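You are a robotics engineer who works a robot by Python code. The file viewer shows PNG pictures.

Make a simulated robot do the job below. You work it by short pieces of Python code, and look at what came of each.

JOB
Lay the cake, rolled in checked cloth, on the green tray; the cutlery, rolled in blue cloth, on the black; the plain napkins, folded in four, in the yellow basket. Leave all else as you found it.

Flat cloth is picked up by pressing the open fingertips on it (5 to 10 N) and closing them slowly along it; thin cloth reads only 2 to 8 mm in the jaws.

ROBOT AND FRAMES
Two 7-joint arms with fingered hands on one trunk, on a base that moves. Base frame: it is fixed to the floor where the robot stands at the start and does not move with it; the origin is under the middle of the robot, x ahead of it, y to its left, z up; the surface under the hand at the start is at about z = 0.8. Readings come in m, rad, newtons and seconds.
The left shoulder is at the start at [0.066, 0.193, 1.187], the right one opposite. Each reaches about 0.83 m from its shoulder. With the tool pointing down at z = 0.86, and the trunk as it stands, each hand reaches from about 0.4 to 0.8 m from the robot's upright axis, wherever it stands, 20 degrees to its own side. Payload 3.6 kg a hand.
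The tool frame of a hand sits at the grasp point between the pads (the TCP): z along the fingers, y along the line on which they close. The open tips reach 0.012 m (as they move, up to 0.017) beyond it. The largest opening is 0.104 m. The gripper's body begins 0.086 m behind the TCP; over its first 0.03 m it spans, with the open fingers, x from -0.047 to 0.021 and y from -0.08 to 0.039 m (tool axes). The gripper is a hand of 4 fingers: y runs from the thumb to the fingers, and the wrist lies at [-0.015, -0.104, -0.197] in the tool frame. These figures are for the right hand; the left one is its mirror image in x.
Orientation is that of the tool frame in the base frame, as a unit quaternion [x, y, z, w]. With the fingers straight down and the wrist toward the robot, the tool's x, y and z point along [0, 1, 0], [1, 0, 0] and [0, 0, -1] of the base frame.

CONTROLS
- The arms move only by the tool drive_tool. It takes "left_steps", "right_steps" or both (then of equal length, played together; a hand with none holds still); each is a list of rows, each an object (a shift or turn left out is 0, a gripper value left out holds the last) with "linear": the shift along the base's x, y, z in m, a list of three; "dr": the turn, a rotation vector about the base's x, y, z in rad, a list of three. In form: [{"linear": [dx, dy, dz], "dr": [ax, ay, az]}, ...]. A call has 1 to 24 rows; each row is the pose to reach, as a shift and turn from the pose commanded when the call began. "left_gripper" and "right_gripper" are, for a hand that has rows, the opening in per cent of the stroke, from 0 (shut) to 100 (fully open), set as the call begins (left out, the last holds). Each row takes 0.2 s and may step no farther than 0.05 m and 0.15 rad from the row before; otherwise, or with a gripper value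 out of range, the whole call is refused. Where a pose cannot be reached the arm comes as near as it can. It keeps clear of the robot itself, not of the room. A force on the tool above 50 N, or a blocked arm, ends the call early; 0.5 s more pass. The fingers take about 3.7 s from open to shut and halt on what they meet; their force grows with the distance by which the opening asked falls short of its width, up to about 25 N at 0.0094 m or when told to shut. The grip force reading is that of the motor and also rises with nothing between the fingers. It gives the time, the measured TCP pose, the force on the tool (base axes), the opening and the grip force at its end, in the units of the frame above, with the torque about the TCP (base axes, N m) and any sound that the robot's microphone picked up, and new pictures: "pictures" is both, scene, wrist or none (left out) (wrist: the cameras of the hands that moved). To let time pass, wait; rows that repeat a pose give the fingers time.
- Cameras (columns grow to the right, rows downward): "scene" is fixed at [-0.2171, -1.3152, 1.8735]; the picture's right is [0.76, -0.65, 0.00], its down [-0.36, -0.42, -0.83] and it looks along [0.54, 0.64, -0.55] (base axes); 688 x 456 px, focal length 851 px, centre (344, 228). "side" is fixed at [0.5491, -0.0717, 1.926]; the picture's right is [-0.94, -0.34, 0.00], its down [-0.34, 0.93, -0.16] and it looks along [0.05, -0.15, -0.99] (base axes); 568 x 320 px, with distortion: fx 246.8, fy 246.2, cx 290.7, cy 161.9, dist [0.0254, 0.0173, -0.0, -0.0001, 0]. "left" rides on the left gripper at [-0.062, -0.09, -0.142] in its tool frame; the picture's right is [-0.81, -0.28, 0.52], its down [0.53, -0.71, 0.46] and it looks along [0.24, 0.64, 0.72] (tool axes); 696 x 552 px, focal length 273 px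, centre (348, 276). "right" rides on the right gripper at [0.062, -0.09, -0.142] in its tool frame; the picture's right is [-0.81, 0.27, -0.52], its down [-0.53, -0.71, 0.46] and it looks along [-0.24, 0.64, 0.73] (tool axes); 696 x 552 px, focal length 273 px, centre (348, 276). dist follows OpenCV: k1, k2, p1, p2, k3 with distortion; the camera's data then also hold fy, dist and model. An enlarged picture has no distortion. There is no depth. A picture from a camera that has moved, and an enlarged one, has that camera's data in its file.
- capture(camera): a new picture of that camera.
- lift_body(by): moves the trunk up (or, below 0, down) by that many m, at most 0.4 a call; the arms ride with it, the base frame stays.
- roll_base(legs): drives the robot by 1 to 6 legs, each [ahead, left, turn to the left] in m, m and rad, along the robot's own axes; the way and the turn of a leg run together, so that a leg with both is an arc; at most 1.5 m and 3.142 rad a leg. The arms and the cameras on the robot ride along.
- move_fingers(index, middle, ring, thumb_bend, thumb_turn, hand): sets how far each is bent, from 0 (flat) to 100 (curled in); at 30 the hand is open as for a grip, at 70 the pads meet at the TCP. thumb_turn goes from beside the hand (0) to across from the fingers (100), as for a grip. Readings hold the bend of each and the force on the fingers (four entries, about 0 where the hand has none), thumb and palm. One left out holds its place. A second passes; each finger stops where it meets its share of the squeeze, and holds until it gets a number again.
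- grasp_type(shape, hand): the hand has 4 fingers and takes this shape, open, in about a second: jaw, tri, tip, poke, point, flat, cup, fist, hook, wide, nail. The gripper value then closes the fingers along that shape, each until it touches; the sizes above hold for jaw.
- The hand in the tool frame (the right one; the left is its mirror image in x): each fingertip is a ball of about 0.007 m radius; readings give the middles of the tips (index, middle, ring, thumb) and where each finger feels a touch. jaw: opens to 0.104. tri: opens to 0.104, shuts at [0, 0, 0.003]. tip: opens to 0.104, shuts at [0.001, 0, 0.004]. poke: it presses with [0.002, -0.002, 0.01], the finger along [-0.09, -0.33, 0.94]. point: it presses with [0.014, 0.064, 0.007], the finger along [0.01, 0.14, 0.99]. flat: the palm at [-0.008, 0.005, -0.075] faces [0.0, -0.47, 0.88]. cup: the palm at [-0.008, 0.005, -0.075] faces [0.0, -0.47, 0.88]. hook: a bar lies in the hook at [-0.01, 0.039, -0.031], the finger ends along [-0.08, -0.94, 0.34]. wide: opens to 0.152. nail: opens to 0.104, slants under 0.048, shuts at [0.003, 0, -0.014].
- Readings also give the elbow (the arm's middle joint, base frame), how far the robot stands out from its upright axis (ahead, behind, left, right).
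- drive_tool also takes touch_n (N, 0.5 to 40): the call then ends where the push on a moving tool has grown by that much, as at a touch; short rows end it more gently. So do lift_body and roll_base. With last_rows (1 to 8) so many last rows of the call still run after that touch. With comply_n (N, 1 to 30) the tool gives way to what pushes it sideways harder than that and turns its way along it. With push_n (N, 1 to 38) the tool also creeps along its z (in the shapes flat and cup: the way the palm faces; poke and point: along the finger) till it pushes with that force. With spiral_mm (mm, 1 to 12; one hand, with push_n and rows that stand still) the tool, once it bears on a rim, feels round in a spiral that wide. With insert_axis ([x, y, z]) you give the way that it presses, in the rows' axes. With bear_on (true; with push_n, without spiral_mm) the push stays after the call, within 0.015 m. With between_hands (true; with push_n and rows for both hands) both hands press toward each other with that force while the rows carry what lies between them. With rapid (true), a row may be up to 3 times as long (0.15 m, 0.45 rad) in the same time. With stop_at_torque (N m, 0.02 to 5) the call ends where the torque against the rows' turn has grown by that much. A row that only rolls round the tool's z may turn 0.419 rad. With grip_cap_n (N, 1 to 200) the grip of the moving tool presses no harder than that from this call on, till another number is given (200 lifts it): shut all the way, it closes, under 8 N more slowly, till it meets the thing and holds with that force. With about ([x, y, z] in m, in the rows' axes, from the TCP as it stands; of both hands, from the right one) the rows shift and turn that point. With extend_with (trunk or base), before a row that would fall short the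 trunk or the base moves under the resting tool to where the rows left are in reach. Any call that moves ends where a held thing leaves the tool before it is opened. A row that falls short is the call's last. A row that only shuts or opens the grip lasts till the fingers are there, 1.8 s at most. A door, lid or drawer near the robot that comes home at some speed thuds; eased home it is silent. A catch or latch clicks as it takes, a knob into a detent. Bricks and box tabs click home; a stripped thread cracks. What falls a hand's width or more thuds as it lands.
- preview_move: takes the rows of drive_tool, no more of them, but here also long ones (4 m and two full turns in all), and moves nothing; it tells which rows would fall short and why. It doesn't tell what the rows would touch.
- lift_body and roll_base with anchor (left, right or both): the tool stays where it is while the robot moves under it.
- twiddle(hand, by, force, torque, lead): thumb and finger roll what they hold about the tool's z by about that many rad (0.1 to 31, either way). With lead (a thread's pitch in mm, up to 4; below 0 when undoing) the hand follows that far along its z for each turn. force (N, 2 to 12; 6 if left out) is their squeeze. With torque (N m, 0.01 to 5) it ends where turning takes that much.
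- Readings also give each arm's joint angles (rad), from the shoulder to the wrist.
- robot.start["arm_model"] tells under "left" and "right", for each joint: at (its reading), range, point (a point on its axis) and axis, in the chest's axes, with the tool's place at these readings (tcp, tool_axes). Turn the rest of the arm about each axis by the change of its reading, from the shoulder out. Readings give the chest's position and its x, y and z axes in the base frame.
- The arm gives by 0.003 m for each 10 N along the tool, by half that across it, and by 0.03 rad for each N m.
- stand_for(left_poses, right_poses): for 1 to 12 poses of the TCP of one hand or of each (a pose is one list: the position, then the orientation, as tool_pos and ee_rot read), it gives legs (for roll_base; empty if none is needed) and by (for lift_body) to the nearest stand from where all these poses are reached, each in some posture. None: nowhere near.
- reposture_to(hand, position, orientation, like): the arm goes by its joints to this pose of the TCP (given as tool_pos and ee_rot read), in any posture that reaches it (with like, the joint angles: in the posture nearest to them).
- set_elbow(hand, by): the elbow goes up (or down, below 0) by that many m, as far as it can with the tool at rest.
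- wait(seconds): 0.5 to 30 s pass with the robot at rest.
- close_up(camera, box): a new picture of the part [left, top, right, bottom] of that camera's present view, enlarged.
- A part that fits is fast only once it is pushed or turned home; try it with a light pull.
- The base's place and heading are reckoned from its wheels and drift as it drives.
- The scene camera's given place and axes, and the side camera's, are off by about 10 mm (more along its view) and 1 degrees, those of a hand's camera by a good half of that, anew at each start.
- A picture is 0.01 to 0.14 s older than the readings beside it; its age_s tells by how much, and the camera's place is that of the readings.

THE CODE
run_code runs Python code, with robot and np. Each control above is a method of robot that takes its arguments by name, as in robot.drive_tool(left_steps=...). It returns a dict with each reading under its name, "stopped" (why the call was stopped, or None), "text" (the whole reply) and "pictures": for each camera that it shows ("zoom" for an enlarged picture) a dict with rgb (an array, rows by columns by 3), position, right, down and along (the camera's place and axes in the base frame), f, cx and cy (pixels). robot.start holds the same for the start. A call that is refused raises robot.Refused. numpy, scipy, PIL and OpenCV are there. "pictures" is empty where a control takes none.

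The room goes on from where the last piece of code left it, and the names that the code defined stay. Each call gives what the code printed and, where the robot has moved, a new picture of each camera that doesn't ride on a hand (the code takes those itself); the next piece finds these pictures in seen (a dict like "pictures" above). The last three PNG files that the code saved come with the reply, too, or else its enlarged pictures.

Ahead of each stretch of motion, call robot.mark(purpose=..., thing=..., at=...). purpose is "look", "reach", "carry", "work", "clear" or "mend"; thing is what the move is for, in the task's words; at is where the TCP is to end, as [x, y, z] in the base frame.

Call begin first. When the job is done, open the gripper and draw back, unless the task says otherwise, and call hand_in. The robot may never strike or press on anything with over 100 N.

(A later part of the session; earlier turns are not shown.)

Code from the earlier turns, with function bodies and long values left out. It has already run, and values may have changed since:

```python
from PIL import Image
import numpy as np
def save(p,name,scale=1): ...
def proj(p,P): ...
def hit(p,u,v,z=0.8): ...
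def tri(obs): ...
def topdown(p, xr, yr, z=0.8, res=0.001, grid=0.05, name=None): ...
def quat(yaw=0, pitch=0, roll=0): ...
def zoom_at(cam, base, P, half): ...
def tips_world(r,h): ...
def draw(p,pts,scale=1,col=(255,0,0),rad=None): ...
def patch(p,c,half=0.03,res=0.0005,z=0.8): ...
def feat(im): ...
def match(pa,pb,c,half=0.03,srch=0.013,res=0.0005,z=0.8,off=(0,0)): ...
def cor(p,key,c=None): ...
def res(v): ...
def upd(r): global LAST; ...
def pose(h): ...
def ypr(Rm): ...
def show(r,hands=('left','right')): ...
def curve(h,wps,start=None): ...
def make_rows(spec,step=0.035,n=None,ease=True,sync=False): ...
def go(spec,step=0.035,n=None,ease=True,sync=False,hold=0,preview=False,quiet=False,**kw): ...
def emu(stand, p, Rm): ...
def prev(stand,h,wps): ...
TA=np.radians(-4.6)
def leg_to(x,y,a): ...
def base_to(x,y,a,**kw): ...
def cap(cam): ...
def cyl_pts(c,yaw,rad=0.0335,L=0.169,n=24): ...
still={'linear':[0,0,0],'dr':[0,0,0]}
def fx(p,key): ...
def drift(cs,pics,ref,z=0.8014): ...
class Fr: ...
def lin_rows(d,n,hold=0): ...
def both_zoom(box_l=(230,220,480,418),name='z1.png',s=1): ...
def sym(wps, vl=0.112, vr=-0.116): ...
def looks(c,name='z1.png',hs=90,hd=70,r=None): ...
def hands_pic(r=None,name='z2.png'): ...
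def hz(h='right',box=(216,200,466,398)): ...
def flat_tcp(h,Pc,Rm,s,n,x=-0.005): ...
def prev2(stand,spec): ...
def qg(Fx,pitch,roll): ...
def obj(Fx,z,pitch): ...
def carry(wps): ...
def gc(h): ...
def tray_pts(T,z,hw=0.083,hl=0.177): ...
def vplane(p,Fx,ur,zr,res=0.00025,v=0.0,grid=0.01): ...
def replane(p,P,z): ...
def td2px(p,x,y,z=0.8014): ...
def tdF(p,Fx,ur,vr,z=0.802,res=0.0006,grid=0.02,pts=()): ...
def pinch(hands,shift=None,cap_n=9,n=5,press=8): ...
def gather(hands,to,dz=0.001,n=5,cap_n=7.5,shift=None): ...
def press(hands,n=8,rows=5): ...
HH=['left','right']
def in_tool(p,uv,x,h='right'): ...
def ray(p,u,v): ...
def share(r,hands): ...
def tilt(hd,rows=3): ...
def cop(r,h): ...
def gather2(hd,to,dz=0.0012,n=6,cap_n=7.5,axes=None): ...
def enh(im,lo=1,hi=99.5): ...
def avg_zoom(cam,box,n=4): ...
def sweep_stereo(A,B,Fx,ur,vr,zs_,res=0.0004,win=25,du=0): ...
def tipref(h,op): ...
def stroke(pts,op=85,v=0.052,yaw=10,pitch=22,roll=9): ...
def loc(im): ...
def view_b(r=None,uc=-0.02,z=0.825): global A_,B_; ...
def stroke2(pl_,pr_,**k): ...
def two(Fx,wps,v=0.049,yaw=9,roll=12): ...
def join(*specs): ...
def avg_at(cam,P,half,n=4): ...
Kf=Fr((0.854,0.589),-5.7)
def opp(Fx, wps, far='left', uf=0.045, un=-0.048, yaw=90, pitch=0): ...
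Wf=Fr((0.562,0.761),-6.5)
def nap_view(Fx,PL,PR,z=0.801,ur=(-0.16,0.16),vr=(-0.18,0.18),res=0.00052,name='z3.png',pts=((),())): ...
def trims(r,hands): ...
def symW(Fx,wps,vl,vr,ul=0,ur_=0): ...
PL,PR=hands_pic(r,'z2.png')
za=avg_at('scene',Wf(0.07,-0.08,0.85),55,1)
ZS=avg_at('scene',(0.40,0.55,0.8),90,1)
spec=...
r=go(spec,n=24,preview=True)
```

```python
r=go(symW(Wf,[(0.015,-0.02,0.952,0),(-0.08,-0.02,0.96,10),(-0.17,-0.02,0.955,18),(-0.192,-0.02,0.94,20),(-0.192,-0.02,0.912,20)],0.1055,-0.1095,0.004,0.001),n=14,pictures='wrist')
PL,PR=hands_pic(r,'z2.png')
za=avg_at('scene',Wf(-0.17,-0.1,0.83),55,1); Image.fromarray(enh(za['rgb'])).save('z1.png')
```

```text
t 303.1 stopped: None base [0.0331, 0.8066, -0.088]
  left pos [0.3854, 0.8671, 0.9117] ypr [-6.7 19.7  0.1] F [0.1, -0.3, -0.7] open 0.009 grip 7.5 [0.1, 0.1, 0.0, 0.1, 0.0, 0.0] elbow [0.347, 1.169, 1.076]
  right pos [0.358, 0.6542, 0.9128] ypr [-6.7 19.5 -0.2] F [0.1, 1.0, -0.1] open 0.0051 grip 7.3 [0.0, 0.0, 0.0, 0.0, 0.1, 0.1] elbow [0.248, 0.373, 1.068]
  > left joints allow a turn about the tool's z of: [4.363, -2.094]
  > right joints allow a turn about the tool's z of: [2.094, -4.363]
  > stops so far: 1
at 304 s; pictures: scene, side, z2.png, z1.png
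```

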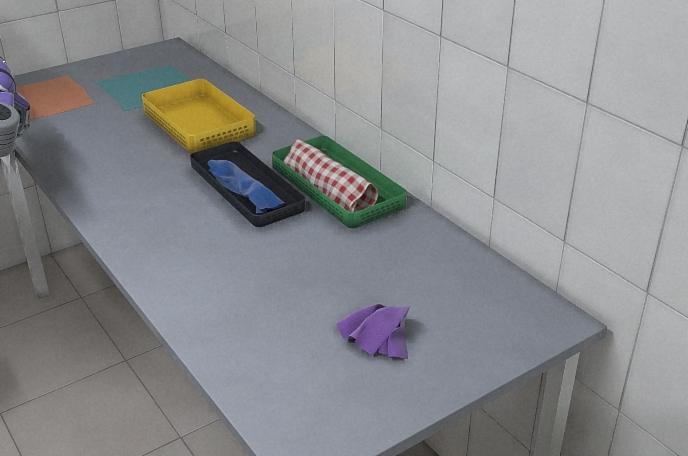

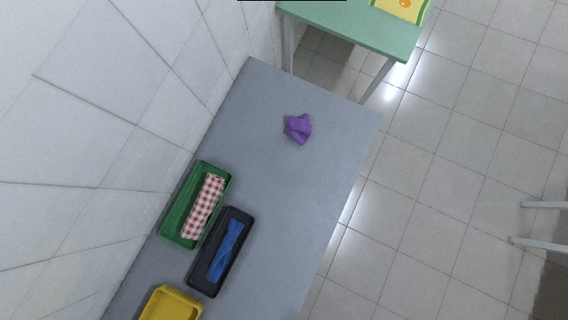

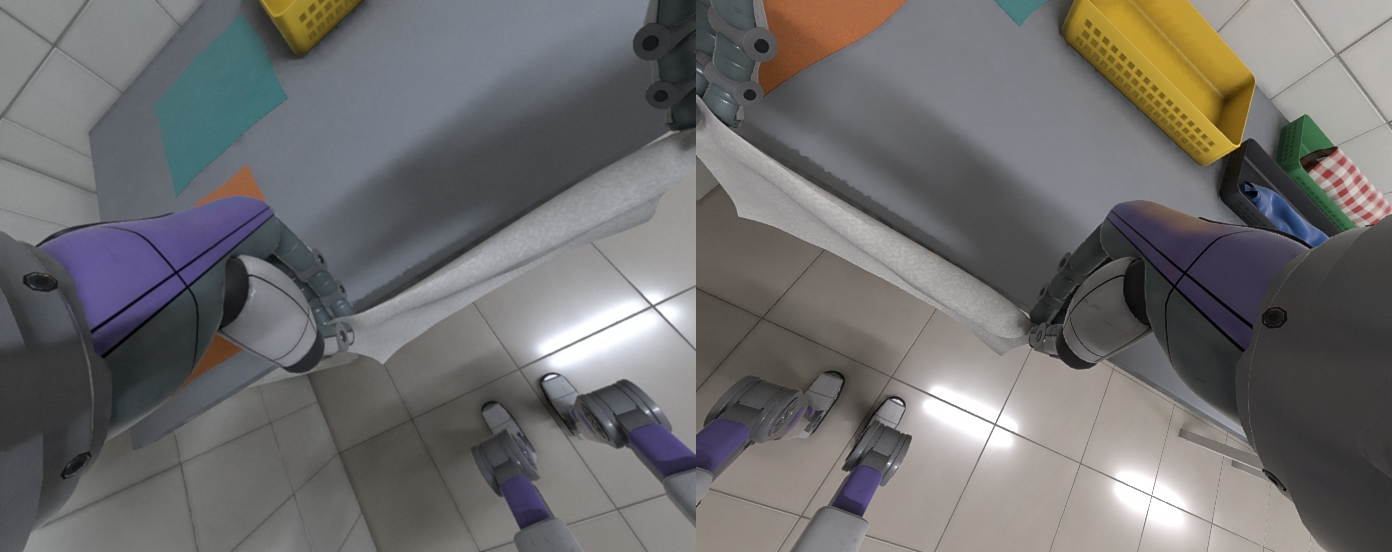

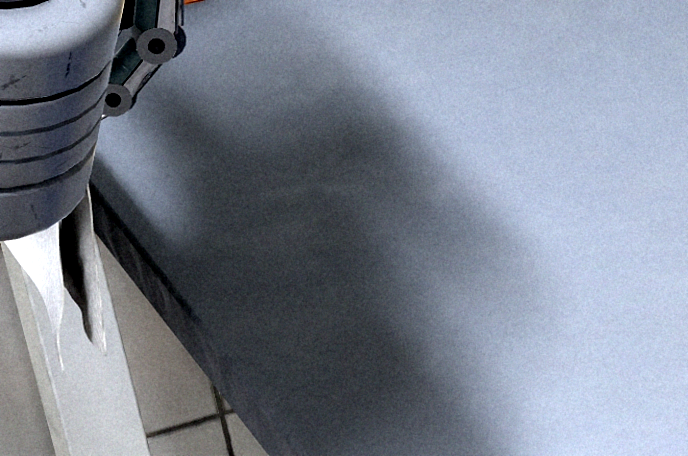

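```python
r=go(symW(Wf,[(-0.155,-0.02,0.893,20),(-0.11,-0.02,0.865,22),(-0.07,-0.02,0.842,24),(-0.03,-0.02,0.829,25),(0.02,-0.02,0.823,25)],0.1055,-0.1095,0.004,0.001),n=12,pictures='wrist')
PL,PR=hands_pic(r,'z2.png'); nap_view(Wf,PL,PR,z=0.803,ur=(-0.18,0.1))
za=avg_at('scene',Wf(-0.04,-0.06,0.82),60,1); Image.fromarray(enh(za['rgb'])).save('z1.png')
```

```text
t 306.9 stopped: None base [0.0331, 0.8066, -0.088]
  left pos [0.5962, 0.843, 0.8233] ypr [-6.5 25.2 -0.1] F [-0.1, -0.2, -0.6] open 0.009 grip 7.0 [0.0, 0.0, 0.1, 0.0, 0.0, 0.0] elbow [0.391, 1.071, 1.063]
  right pos [0.5686, 0.6295, 0.8225] ypr [-6.5 25.1  0.1] F [0.1, 1.4, -0.2] open 0.0051 grip 7.2 [0.0, 0.0, 0.0, 0.0, 0.0, 0.0] elbow [0.317, 0.452, 1.052]
  > left joints allow a turn about the tool's z of: [1.222, -1.222]
  > right joints allow a turn about the tool's z of: [1.396, -1.396]
  > stops so far: 1
at 307 s; pictures: scene, side, z2.png, z3.png, z1.png
```

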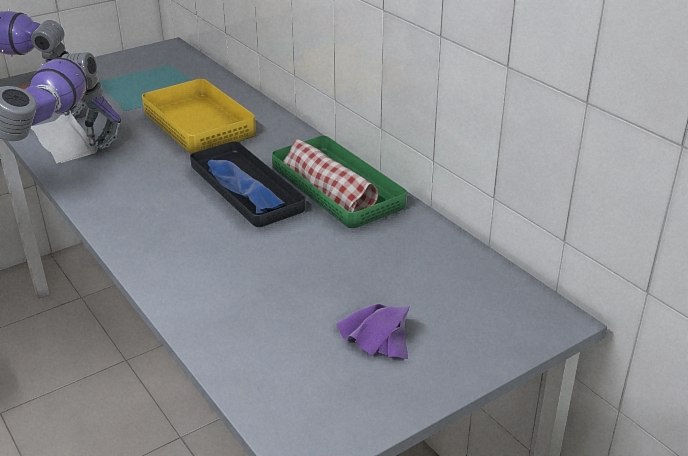

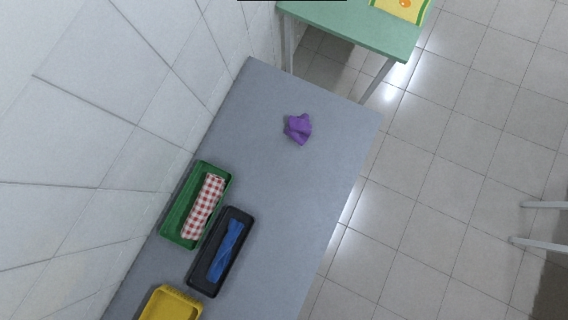

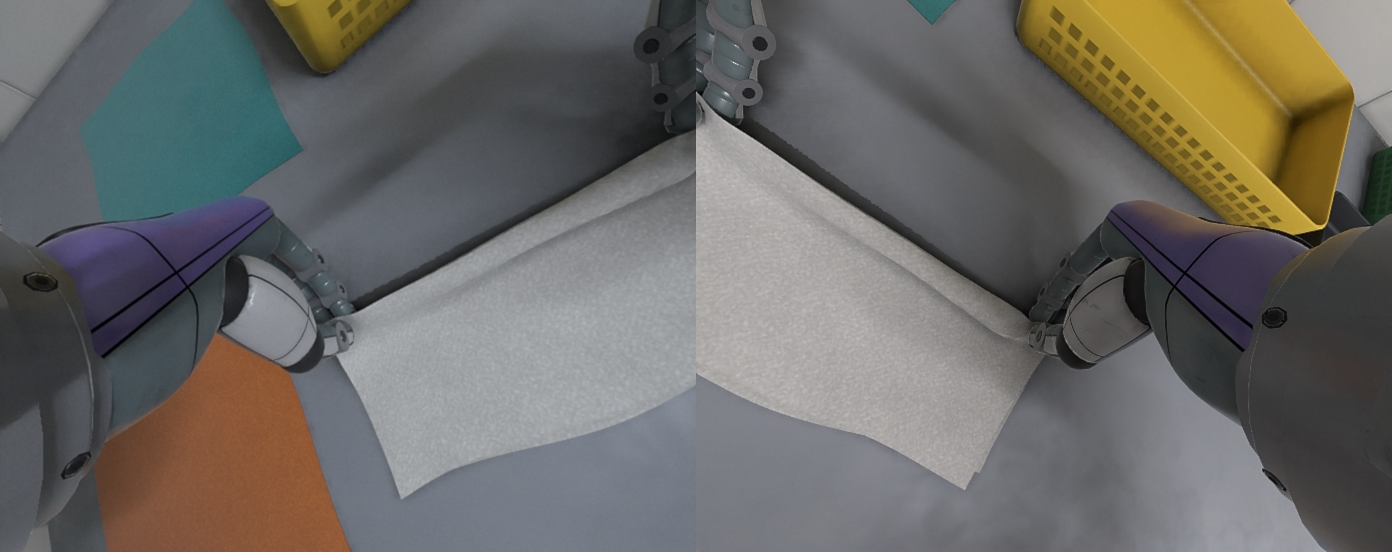

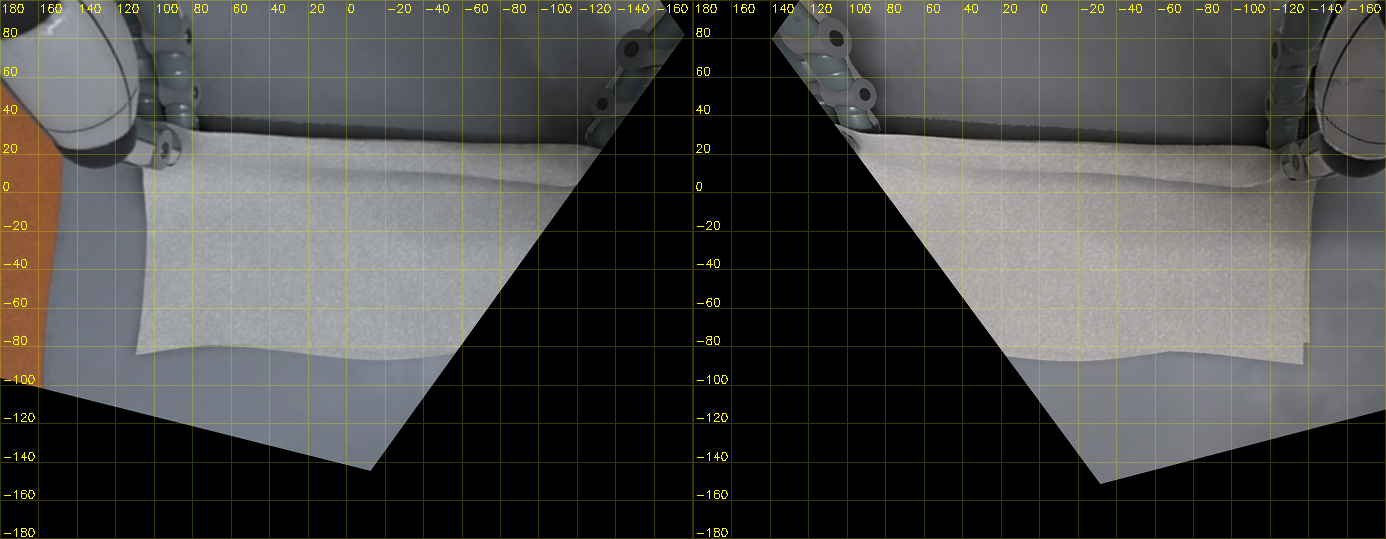

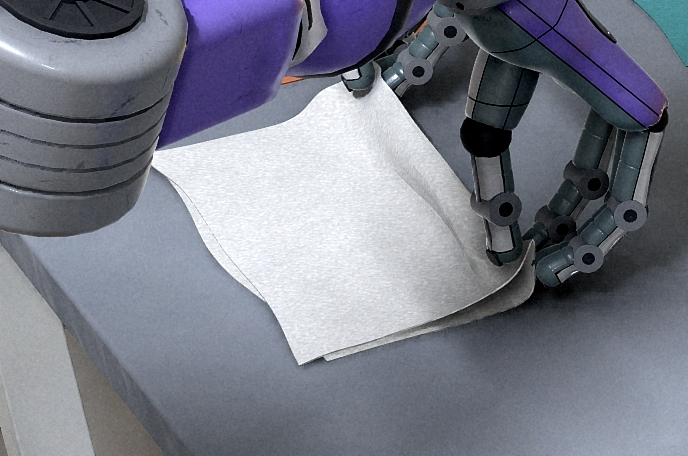

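```python
robot.mark(purpose='reach',thing='doubled white napkin, for the second fold',at=Wf(0.018,-0.016,0.88).tolist())
r=go(symW(Wf,[(0.022,-0.02,0.8245,22),(0.025,-0.02,0.829,17)],0.1055,-0.1095,0.004,0.001),n=4,ease=False,left_gripper=43,right_gripper=43,quiet=True)
Sf=Fr(Wf(-0.024,-0.016,0)[:2],-7.6)
def to_opp(Sx,far='left',uf=0.042,un=-0.046,z=0.885,start=None):
    out={}
    for h,s in (('left',1),('right',-1)):
        u0=uf if h==far else un; p=Sx.inv(pose(h)[0])
        out[h]=[(Sx(p[0],p[1],0.865),Sx.q(-s*5,10,0)),(Sx(0.35*p[0]+0.65*u0,s*0.085,0.9),Sx.q(-s*48,3,0)),(Sx(u0,s*0.035,z+0.01),Sx.q(-s*80,0,0)),(Sx(u0,0,z),Sx.q(-s*90,0.15,0))]
    return out
spec=to_opp(Sf)
rr=go(spec,n=16,sync=True,preview=True)
if 'every row' in rr['text']:
    r=go(spec,n=16,sync=True,pictures='wrist')
    PL,PR=hands_pic(r,'z2.png'); nap_view(Sf,PL,PR,z=0.803,ur=(-0.12,0.12))
    za=avg_at('scene',Sf(0,0,0.83),75,1); Image.fromarray(enh(za['rgb'])).save('z1.png')
```

```text
16 rows: every row is in reach
left fingertips at the last pose, as now bent (base frame): [[0.568, 0.713, 0.88], [0.585, 0.712, 0.88], [0.602, 0.71, 0.884], [0.582, 0.772, 0.882]]
right fingertips at the last pose, as now bent (base frame): [[0.489, 0.783, 0.881], [0.506, 0.781, 0.881], [0.523, 0.78, 0.885], [0.487, 0.724, 0.882]]
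t 311.8 stopped: None base [0.0331, 0.8066, -0.088]
  left pos [0.5778, 0.742, 0.8852] ypr [-97.6   0.2   0.2] F [-0.2, 0.0, -0.6] open 0.0441 grip 0.1 [0.0, 0.1, 0.0, 0.1, 0.0, 0.1] elbow [0.403, 1.05, 1.083]
  right pos [0.4905, 0.754, 0.8849] ypr [82.7  0.2 -0. ] F [0.2, -0.1, 0.2] open 0.042 grip 0.1 [0.0, 0.1, 0.0, 0.0, 0.0, 0.1] elbow [0.306, 0.428, 1.066]
  > left joints allow a turn about the tool's z of: [0.698, -1.396]
  > right joints allow a turn about the tool's z of: [1.92, -1.396]
  > stops so far: 1
at 312 s; pictures: scene, side, z2.png, z3.png, z1.png
```

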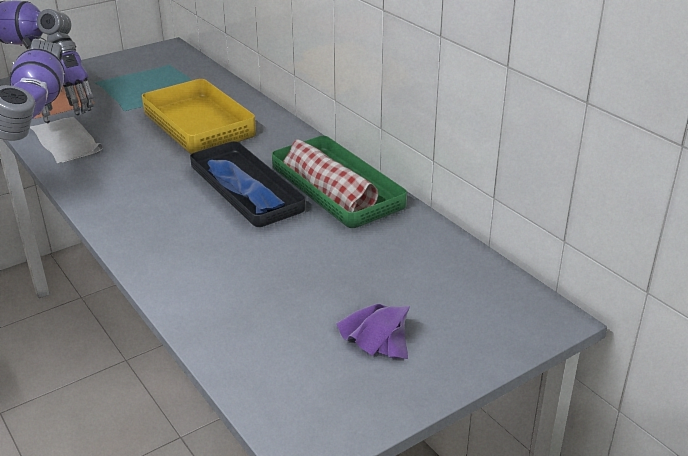

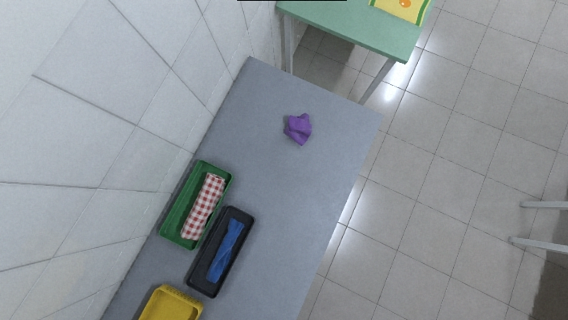

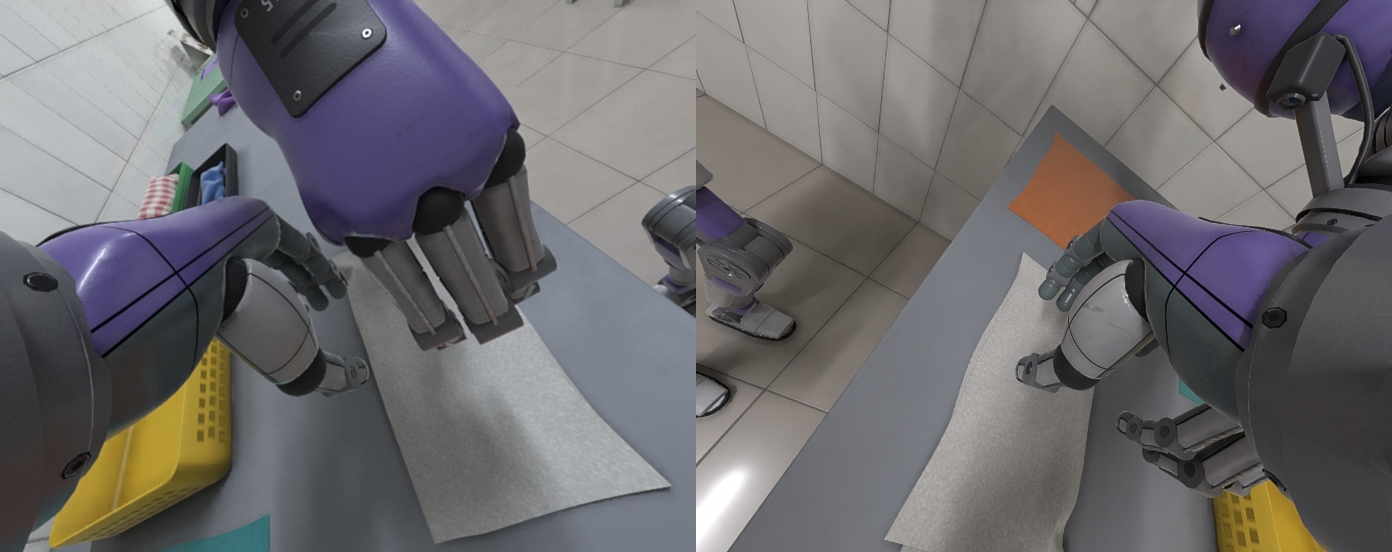

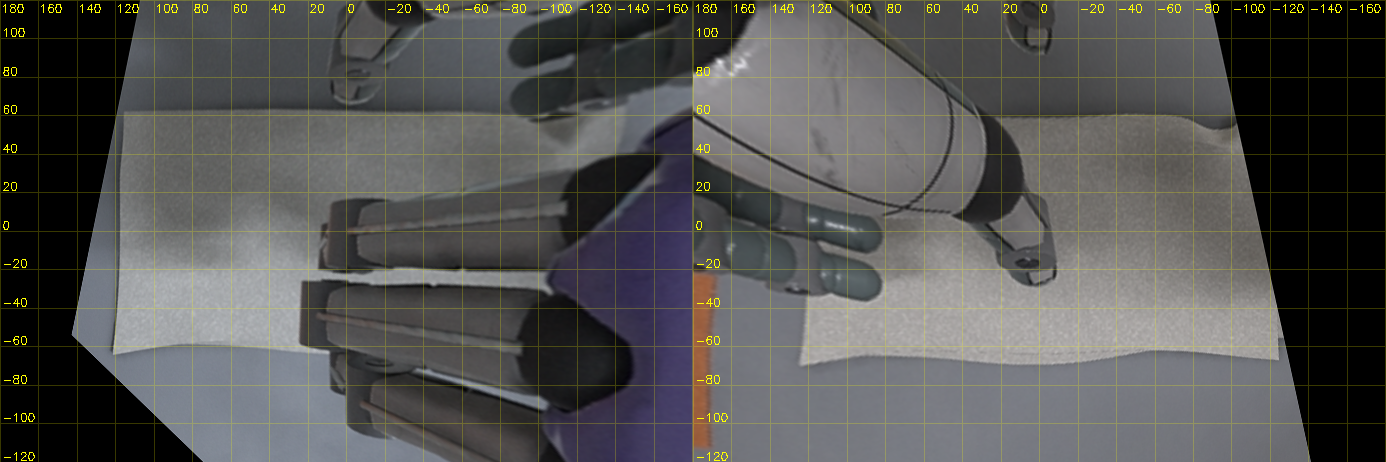

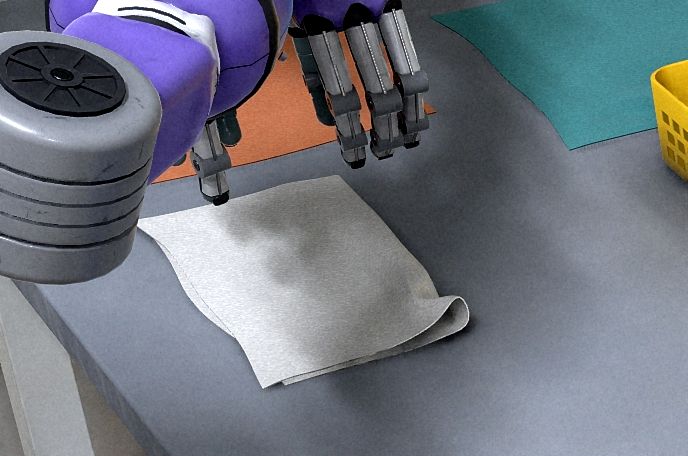

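```python
def oppW(Sx,wps,far='left',uf=0.042,un=-0.047,yaw=90):
    # wps: (du,v,z,tilt); tilt>0: fingertips point to +v
    out={}
    for h,s in (('left',1),('right',-1)):
        u0=uf if h==far else un
        out[h]=[(Sx(du+u0,v,z),Sx.q(-s*yaw,s*t+0.2,0)) for du,v,z,t in wps]
    return out
r=go(oppW(Sf,[(0,-0.003,0.8175,0)]),n=5,quiet=True)
r=press(HH,n=9); share(r,HH); T=trims(r,HH)
PL,PR=hands_pic(None,'z2.png')
za=avg_at('scene',Sf(0,0,0.83),60,1); Image.fromarray(enh(za['rgb'])).save('z1.png')
```

```text
pressed [(0.8124, 9.3), (0.8122, 9.5)]
left F [0.4 0.8 9.3] tau [-0.1   0.01  0.02] centre of pressure y,x (mm) 11.8 0.1 open 0.0453 z 0.8124 ypr [-97.9   0.    0. ]
right F [-0.6 -1.6  9.5] tau [-0.07  0.01  0.01] centre of pressure y,x (mm) -5.5 -0.4 open 0.0465 z 0.8122 ypr [82.1 -0.  -0.1]
left pitch -0.0 cop 11.8 trim -0.19
right pitch -0.01 cop -5.5 trim 0.09
at 315 s; pictures: scene, side, z2.png, z1.png
```

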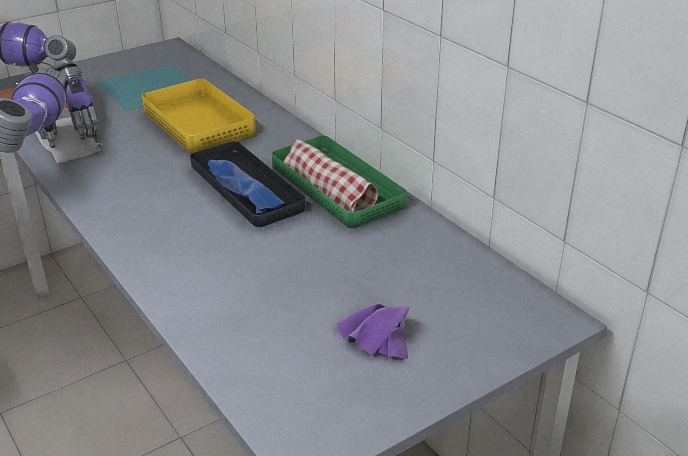

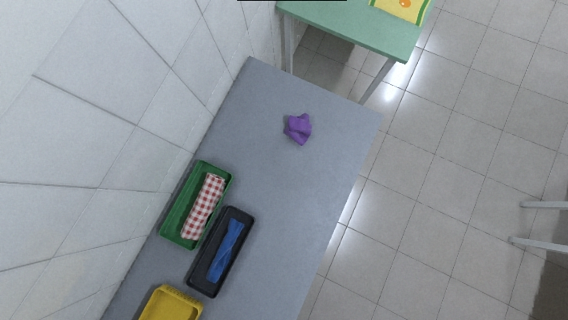

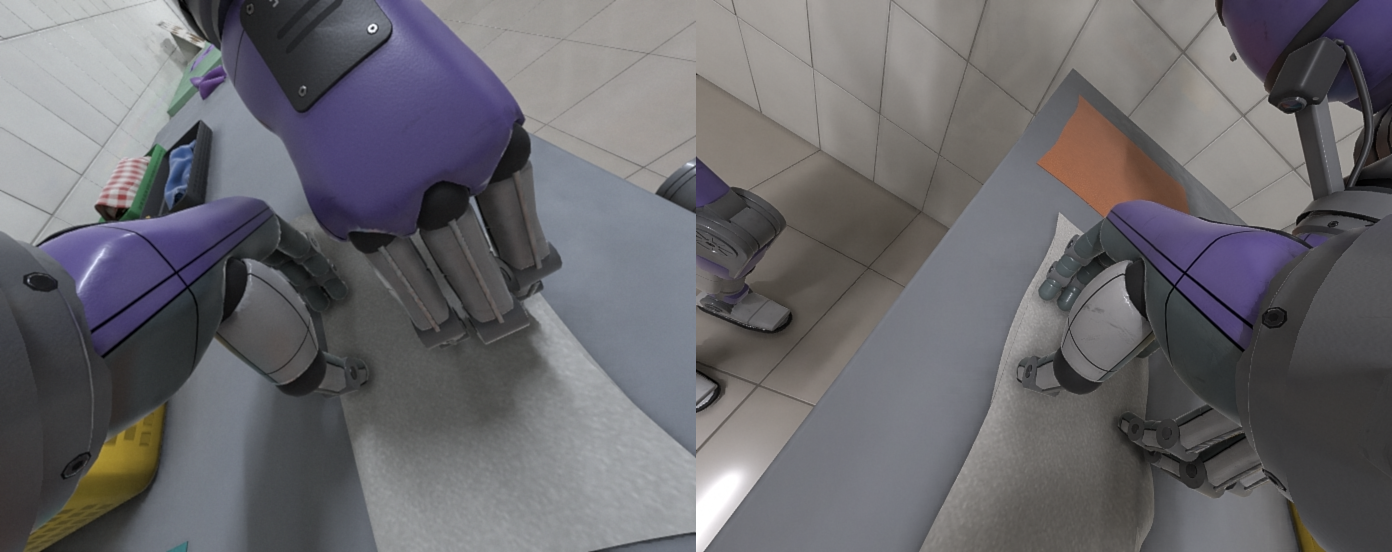

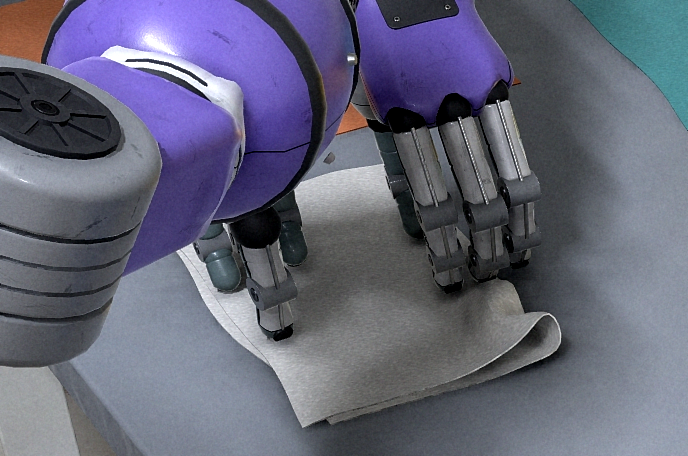

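```python
robot.mark(purpose='work',thing='fold the white napkin in four',at=Sf(0.042,-0.003,0.95).tolist())
r=gather2(T,8)
r=upd(robot.drive_tool(left_steps=[still],right_steps=[still],left_gripper=0,right_gripper=0,grip_cap_n=7)); print([(r[h+'_opening'],r[h+'_finger_force']) for h in HH])
PL,PR=hands_pic(None,'z2.png')
za=avg_at('scene',Sf(0,0,0.83),60,1); Image.fromarray(enh(za['rgb'])).save('z1.png')
a=avg_zoom('right',[250,240,410,367],1); b=avg_zoom('left',[286,240,446,367],1)
Image.fromarray(np.hstack([enh(b['rgb']),enh(a['rgb'])])).save('z3.png')
```

```text
left F [0.  0.2 9.7] tau [-0.03  0.04  0.01] centre of pressure y,x (mm) 3.8 -3.6 open 0.0087 z 0.8119 ypr [-97.9  -0.4   0.1]
right F [1.6 1.5 8.5] tau [ 0.01 -0.02  0.01] centre of pressure y,x (mm) -0.8 -0.3 open 0.0066 z 0.8126 ypr [82.1 -0.2 -0.2]
[2.7, 1.2] None
[(0.0057, 6.6), (0.0054, 7.2)]
at 317 s; pictures: scene, side, z2.png, z1.png, z3.png
```

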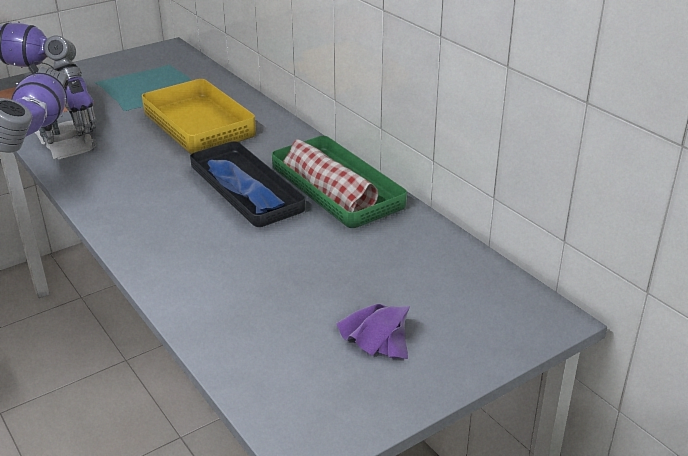

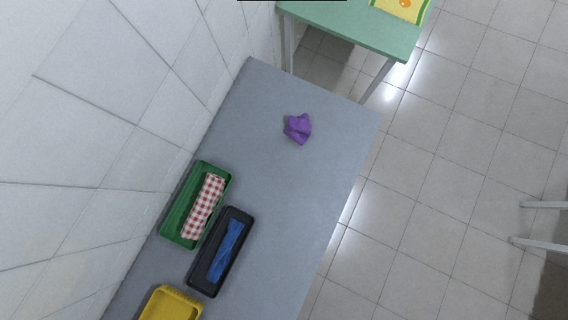

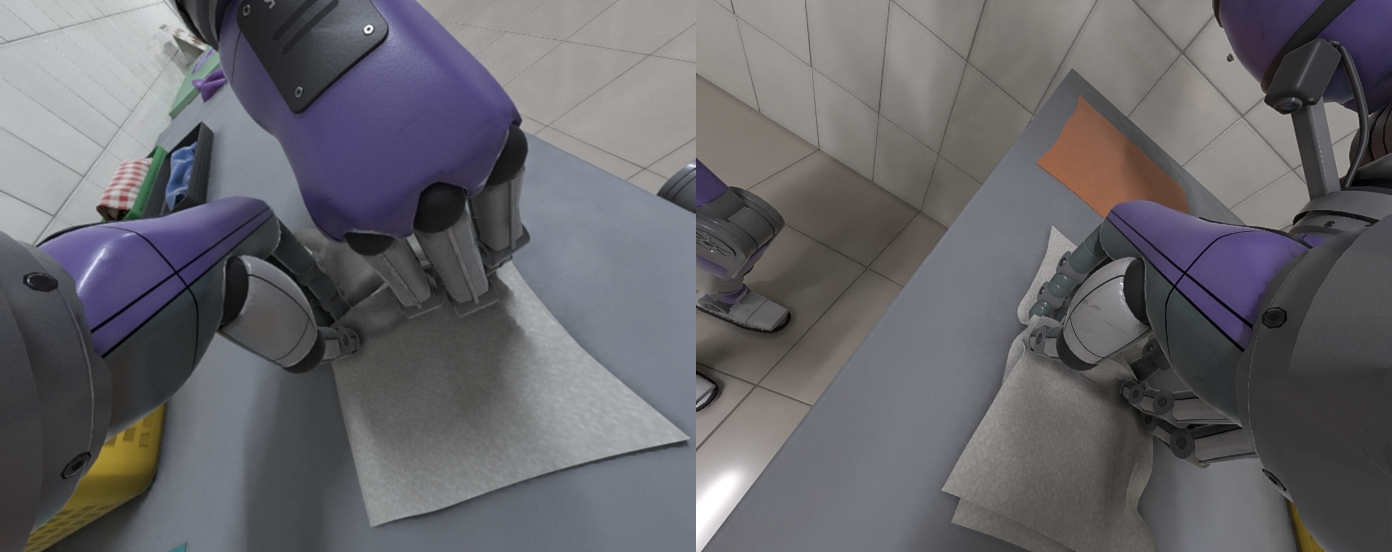

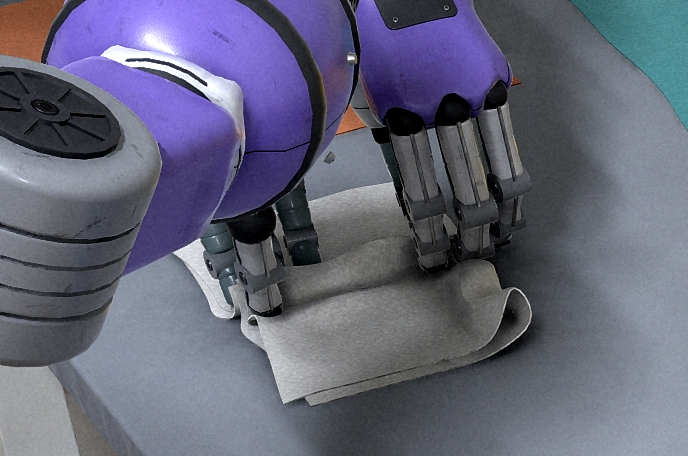

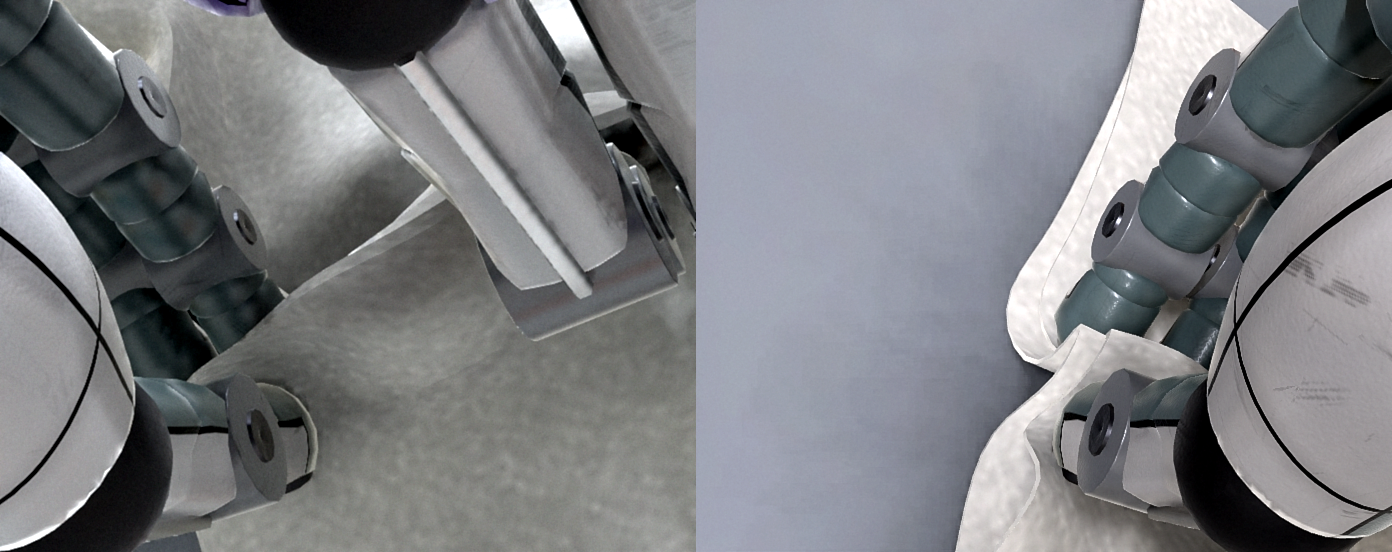

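```python
r=go(oppW(Sf,[(0,-0.003,0.85,0),(0.005,0.005,0.92,0),(0.02,0.03,0.975,0)],uf=0.0435,un=-0.0485),n=10,pictures='wrist')
PL,PR=hands_pic(r,'z2.png')
za=avg_at('scene',Sf(0,0.03,0.9),65,1); Image.fromarray(enh(za['rgb'])).save('z1.png')
lay=[(-0.012,0.18,0.972,0),(-0.012,0.13,0.945,8),(-0.012,0.07,0.895,15),(-0.012,0.02,0.85,18),(-0.012,0.0,0.83,18)]
for st in [(0.28,0.785,TA),(0.28,0.74,TA),(0.25,0.74,TA),(0.25,0.70,TA)]:
    prev2(st,oppW(Kf,lay,uf=0.0435,un=-0.0485))
```

```text
t 319.8 stopped: None base [0.0331, 0.8066, -0.088]
  left pos [0.6037, 0.7703, 0.9693] ypr [-97.5   0.4  -0.3] F [-1.8, -0.1, -0.7] open 0.0054 grip 7.7 [0.0, 0.1, 0.0, 0.1, 0.0, 0.1] elbow [0.414, 1.055, 1.123]
  right pos [0.5115, 0.78, 0.9704] ypr [82.5  0.5  0.2] F [1.7, 0.0, 0.0] open 0.0036 grip 7.0 [0.1, 0.0, 0.1, 0.1, 0.0, 0.1] elbow [0.34, 0.453, 1.106]
  > left joints allow a turn about the tool's z of: [0.698, -1.396]
  > right joints allow a turn about the tool's z of: [2.269, -1.396]
  > stops so far: 1
(0.28, 0.785, np.float64(-0.08028514559173916)) -> ['left hand would fall short: row 3, 4, 5 (row 3: the arm is stretched; short by 0.037 m and 0.052 rad; no clear posture reaches the last pose from here; it does with the base 0.1 m ahead and 0.0 to the left and the trunk moved by -0.3; with extend_with the robot looks for a place from which the rows are in reach)']
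(0.28, 0.74, np.float64(-0.08028514559173916)) -> ['left hand would fall short: row 4, 5 (row 4: the arm is stretched; short by 0.058 m and 0.052 rad; the last pose is in reach with the trunk moved by -0.15 m; with extend_with the robot looks for a place from which the rows are in reach)']
(0.25, 0.74, np.float64(-0.08028514559173916)) -> ['left hand would fall short: row 2, 3, 4, 5 (row 2: the arm is stretched; short by 0.019 m and 0.052 rad; no clear posture reaches the last pose from here; it does with the base 0.071 m ahead and -0.071 to the left and the trunk moved by -0.15; with extend_with the robot looks for a place from which the rows are in reach)']
(0.25, 0.7, np.float64(-0.08028514559173916)) -> ['left hand would fall short: row 3, 4, 5 (row 3: the arm is stretched; short by 0.048 m and 0.07 rad; the last pose is in reach with the trunk moved by -0.2 m; with extend_with the robot looks for a place from which the rows are in reach)']
at 321 s; pictures: scene, side, z2.png, z1.png
```

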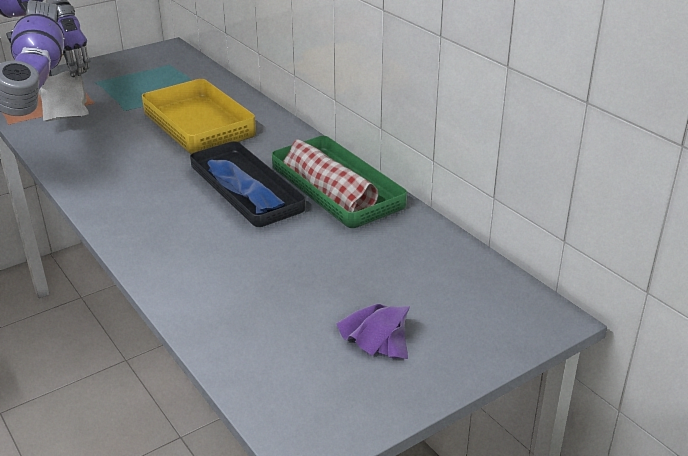

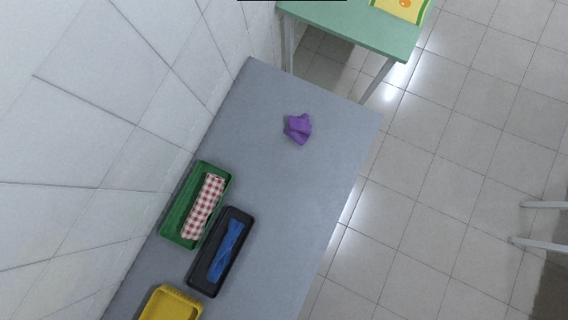

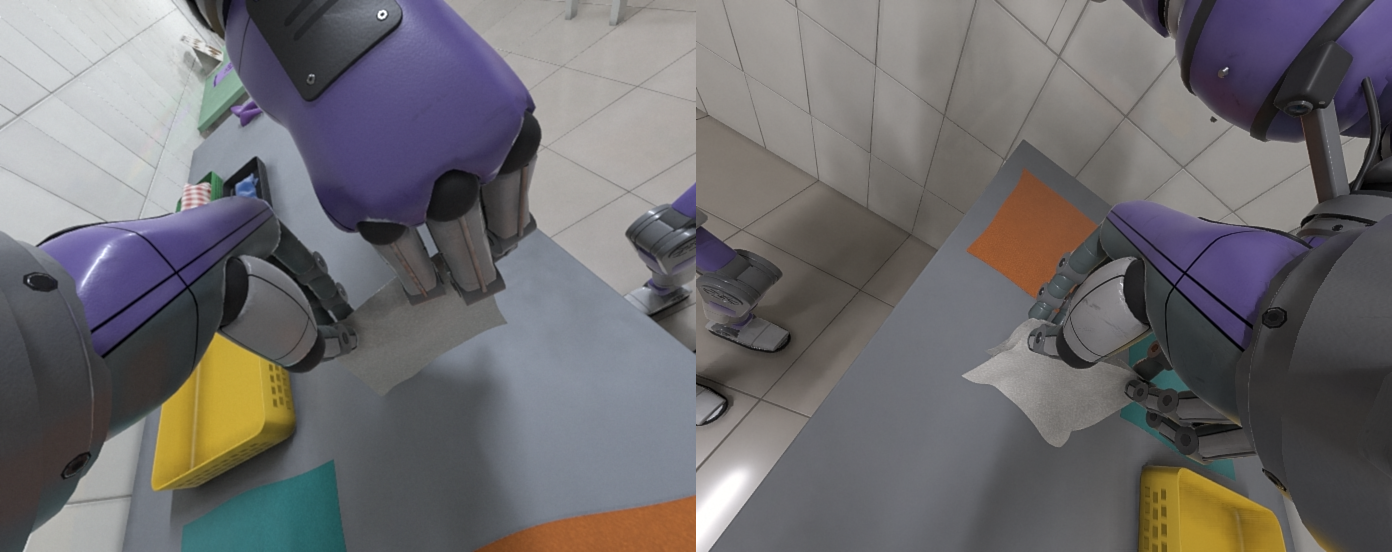

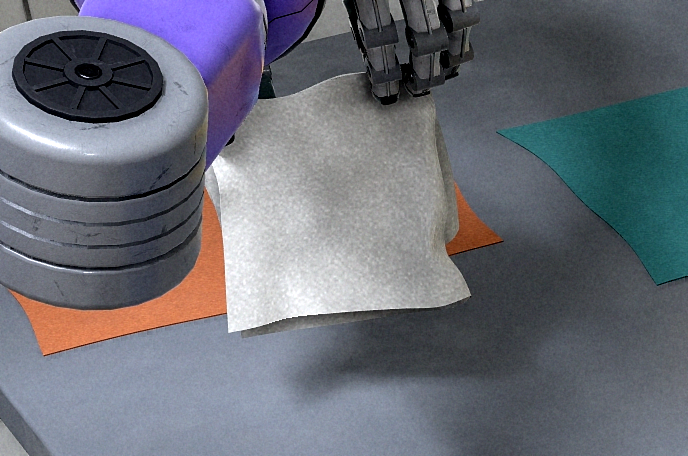

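```python
def layK(s,du=-0.02,t=14):
    return [(du,s*0.18,0.972,0),(du,s*0.13,0.945,s*t*0.5),(du,s*0.07,0.895,s*t*0.8),(du,s*0.02,0.85,s*t),(du,0.0,0.83,s*t)]
for st in [(0.295,0.68,TA),(0.29,0.64,TA),(0.29,0.60,TA),(0.27,0.60,TA)]:
    for yaw in (90,80):
        print(yaw,end=' '); prev2(st,oppW(Kf,layK(1),yaw=yaw))
for st in [(0.29,0.64,TA),(0.285,0.58,TA),(0.28,0.54,TA)]:
    for far in ('left','right'):
        print('from right',far,end=' '); prev2(st,oppW(Kf,layK(-1),far=far))
```

```text
90 (0.295, 0.68, np.float64(-0.08028514559173916)) -> ['every row is in reach']
80 (0.295, 0.68, np.float64(-0.08028514559173916)) -> ['every row is in reach']
90 (0.29, 0.64, np.float64(-0.08028514559173916)) -> ['every row is in reach']
80 (0.29, 0.64, np.float64(-0.08028514559173916)) -> ['every row is in reach']
90 (0.29, 0.6, np.float64(-0.08028514559173916)) -> ['every row is in reach']
80 (0.29, 0.6, np.float64(-0.08028514559173916)) -> ['every row is in reach']
90 (0.27, 0.6, np.float64(-0.08028514559173916)) -> ['every row is in reach']
80 (0.27, 0.6, np.float64(-0.08028514559173916)) -> ['every row is in reach']
from right left (0.29, 0.64, np.float64(-0.08028514559173916)) -> ['every row is in reach']
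from right right (0.29, 0.64, np.float64(-0.08028514559173916)) -> ['every row is in reach']
from right left (0.285, 0.58, np.float64(-0.08028514559173916)) -> ['every row is in reach']
from right right (0.285, 0.58, np.float64(-0.08028514559173916)) -> ['every row is in reach']
from right left (0.28, 0.54, np.float64(-0.08028514559173916)) -> ['every row is in reach']
from right right (0.28, 0.54, np.float64(-0.08028514559173916)) -> ['every row is in reach']
at 321 s; pictures: scene, side
```

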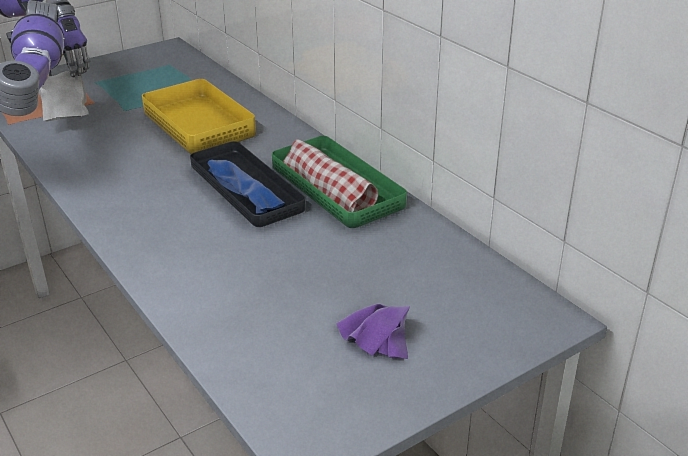

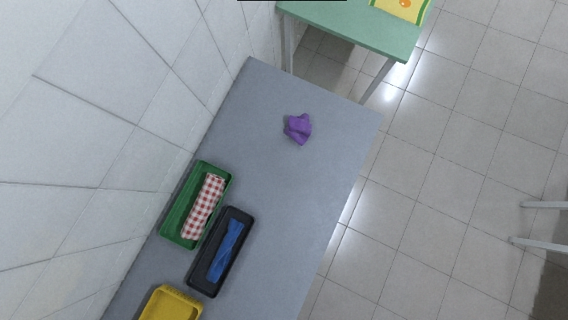

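```python
robot.mark(purpose='carry',thing='white napkin folded in four, to the yellow basket',at=Kf(0.022,0.0,0.83).tolist())
def pre_carry(stand,Kx,wp,**k):
    # poses now that the base's move to 'stand' will bring to the wanted ones
    sp=oppW(Kx,[wp],**k); return {h:[emu(stand,*sp[h][0])] for h in sp}
ST=(0.288,0.67,TA)
r=go(pre_carry(ST,Kf,(-0.02,0.19,0.975,0)),n=7)
r=base_to(*ST)
PL,PR=hands_pic(None,'z2.png')
a=tdF(PL,Kf,(-0.14,0.14),(-0.2,0.26),z=0.86,res=0.0007); b=tdF(PR,Kf,(-0.14,0.14),(-0.2,0.26),z=0.86,res=0.0007)
Image.fromarray(np.hstack([a,b])).save('z3.png')
za=avg_at('scene',Kf(0,0.1,0.88),80,1); Image.fromarray(enh(za['rgb'])).save('z1.png')
print([Kf.inv(pose(h)[0]).round(3) for h in HH])
```

```text
t 322.9 stopped: None base [0.0331, 0.8066, -0.088]
  left pos [0.6409, 0.9081, 0.9749] ypr [-96.4   0.2  -0.1] F [-0.2, -0.2, -0.5] open 0.0054 grip 7.5 [0.0, 0.0, 0.1, 0.0, 0.1, 0.0] elbow [0.399, 1.11, 1.134]
  right pos [0.5517, 0.9171, 0.9742] ypr [83.7  0.5 -0.1] F [0.2, -0.1, -0.1] open 0.0036 grip 7.0 [0.0, 0.0, 0.0, 0.1, 0.0, 0.1] elbow [0.386, 0.584, 1.122]
  > left joints allow a turn about the tool's z of: [0.524, -1.396]
  > right joints allow a turn about the tool's z of: [1.92, -0.698]
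  > stops so far: 1
t 325.4 stopped: None base [0.2903, 0.6686, -0.084]
  left pos [0.8998, 0.7708, 0.9747] ypr [-96.2   0.3  -0.2] F [-0.2, -0.2, -0.7] open 0.0054 grip 7.1 [0.1, 0.0, 0.1, 0.0, 0.0, 0.0] elbow [0.657, 0.973, 1.134]
  right pos [0.8107, 0.7803, 0.9737] ypr [83.9  0.4 -0.3] F [0.2, 0.3, -0.1] open 0.0036 grip 7.4 [0.0, 0.1, 0.0, 0.1, 0.0, 0.0] elbow [0.645, 0.447, 1.122]
  > stops so far: 1
  chest [0.3388, 0.6634, 1.1975] stands out [0.66, 0.26, 0.41, 0.26]
[array([0.028, 0.185, 0.975]), array([-0.062,  0.186,  0.974])]
at 327 s; pictures: scene, side, z2.png, z3.png, z1.png
```

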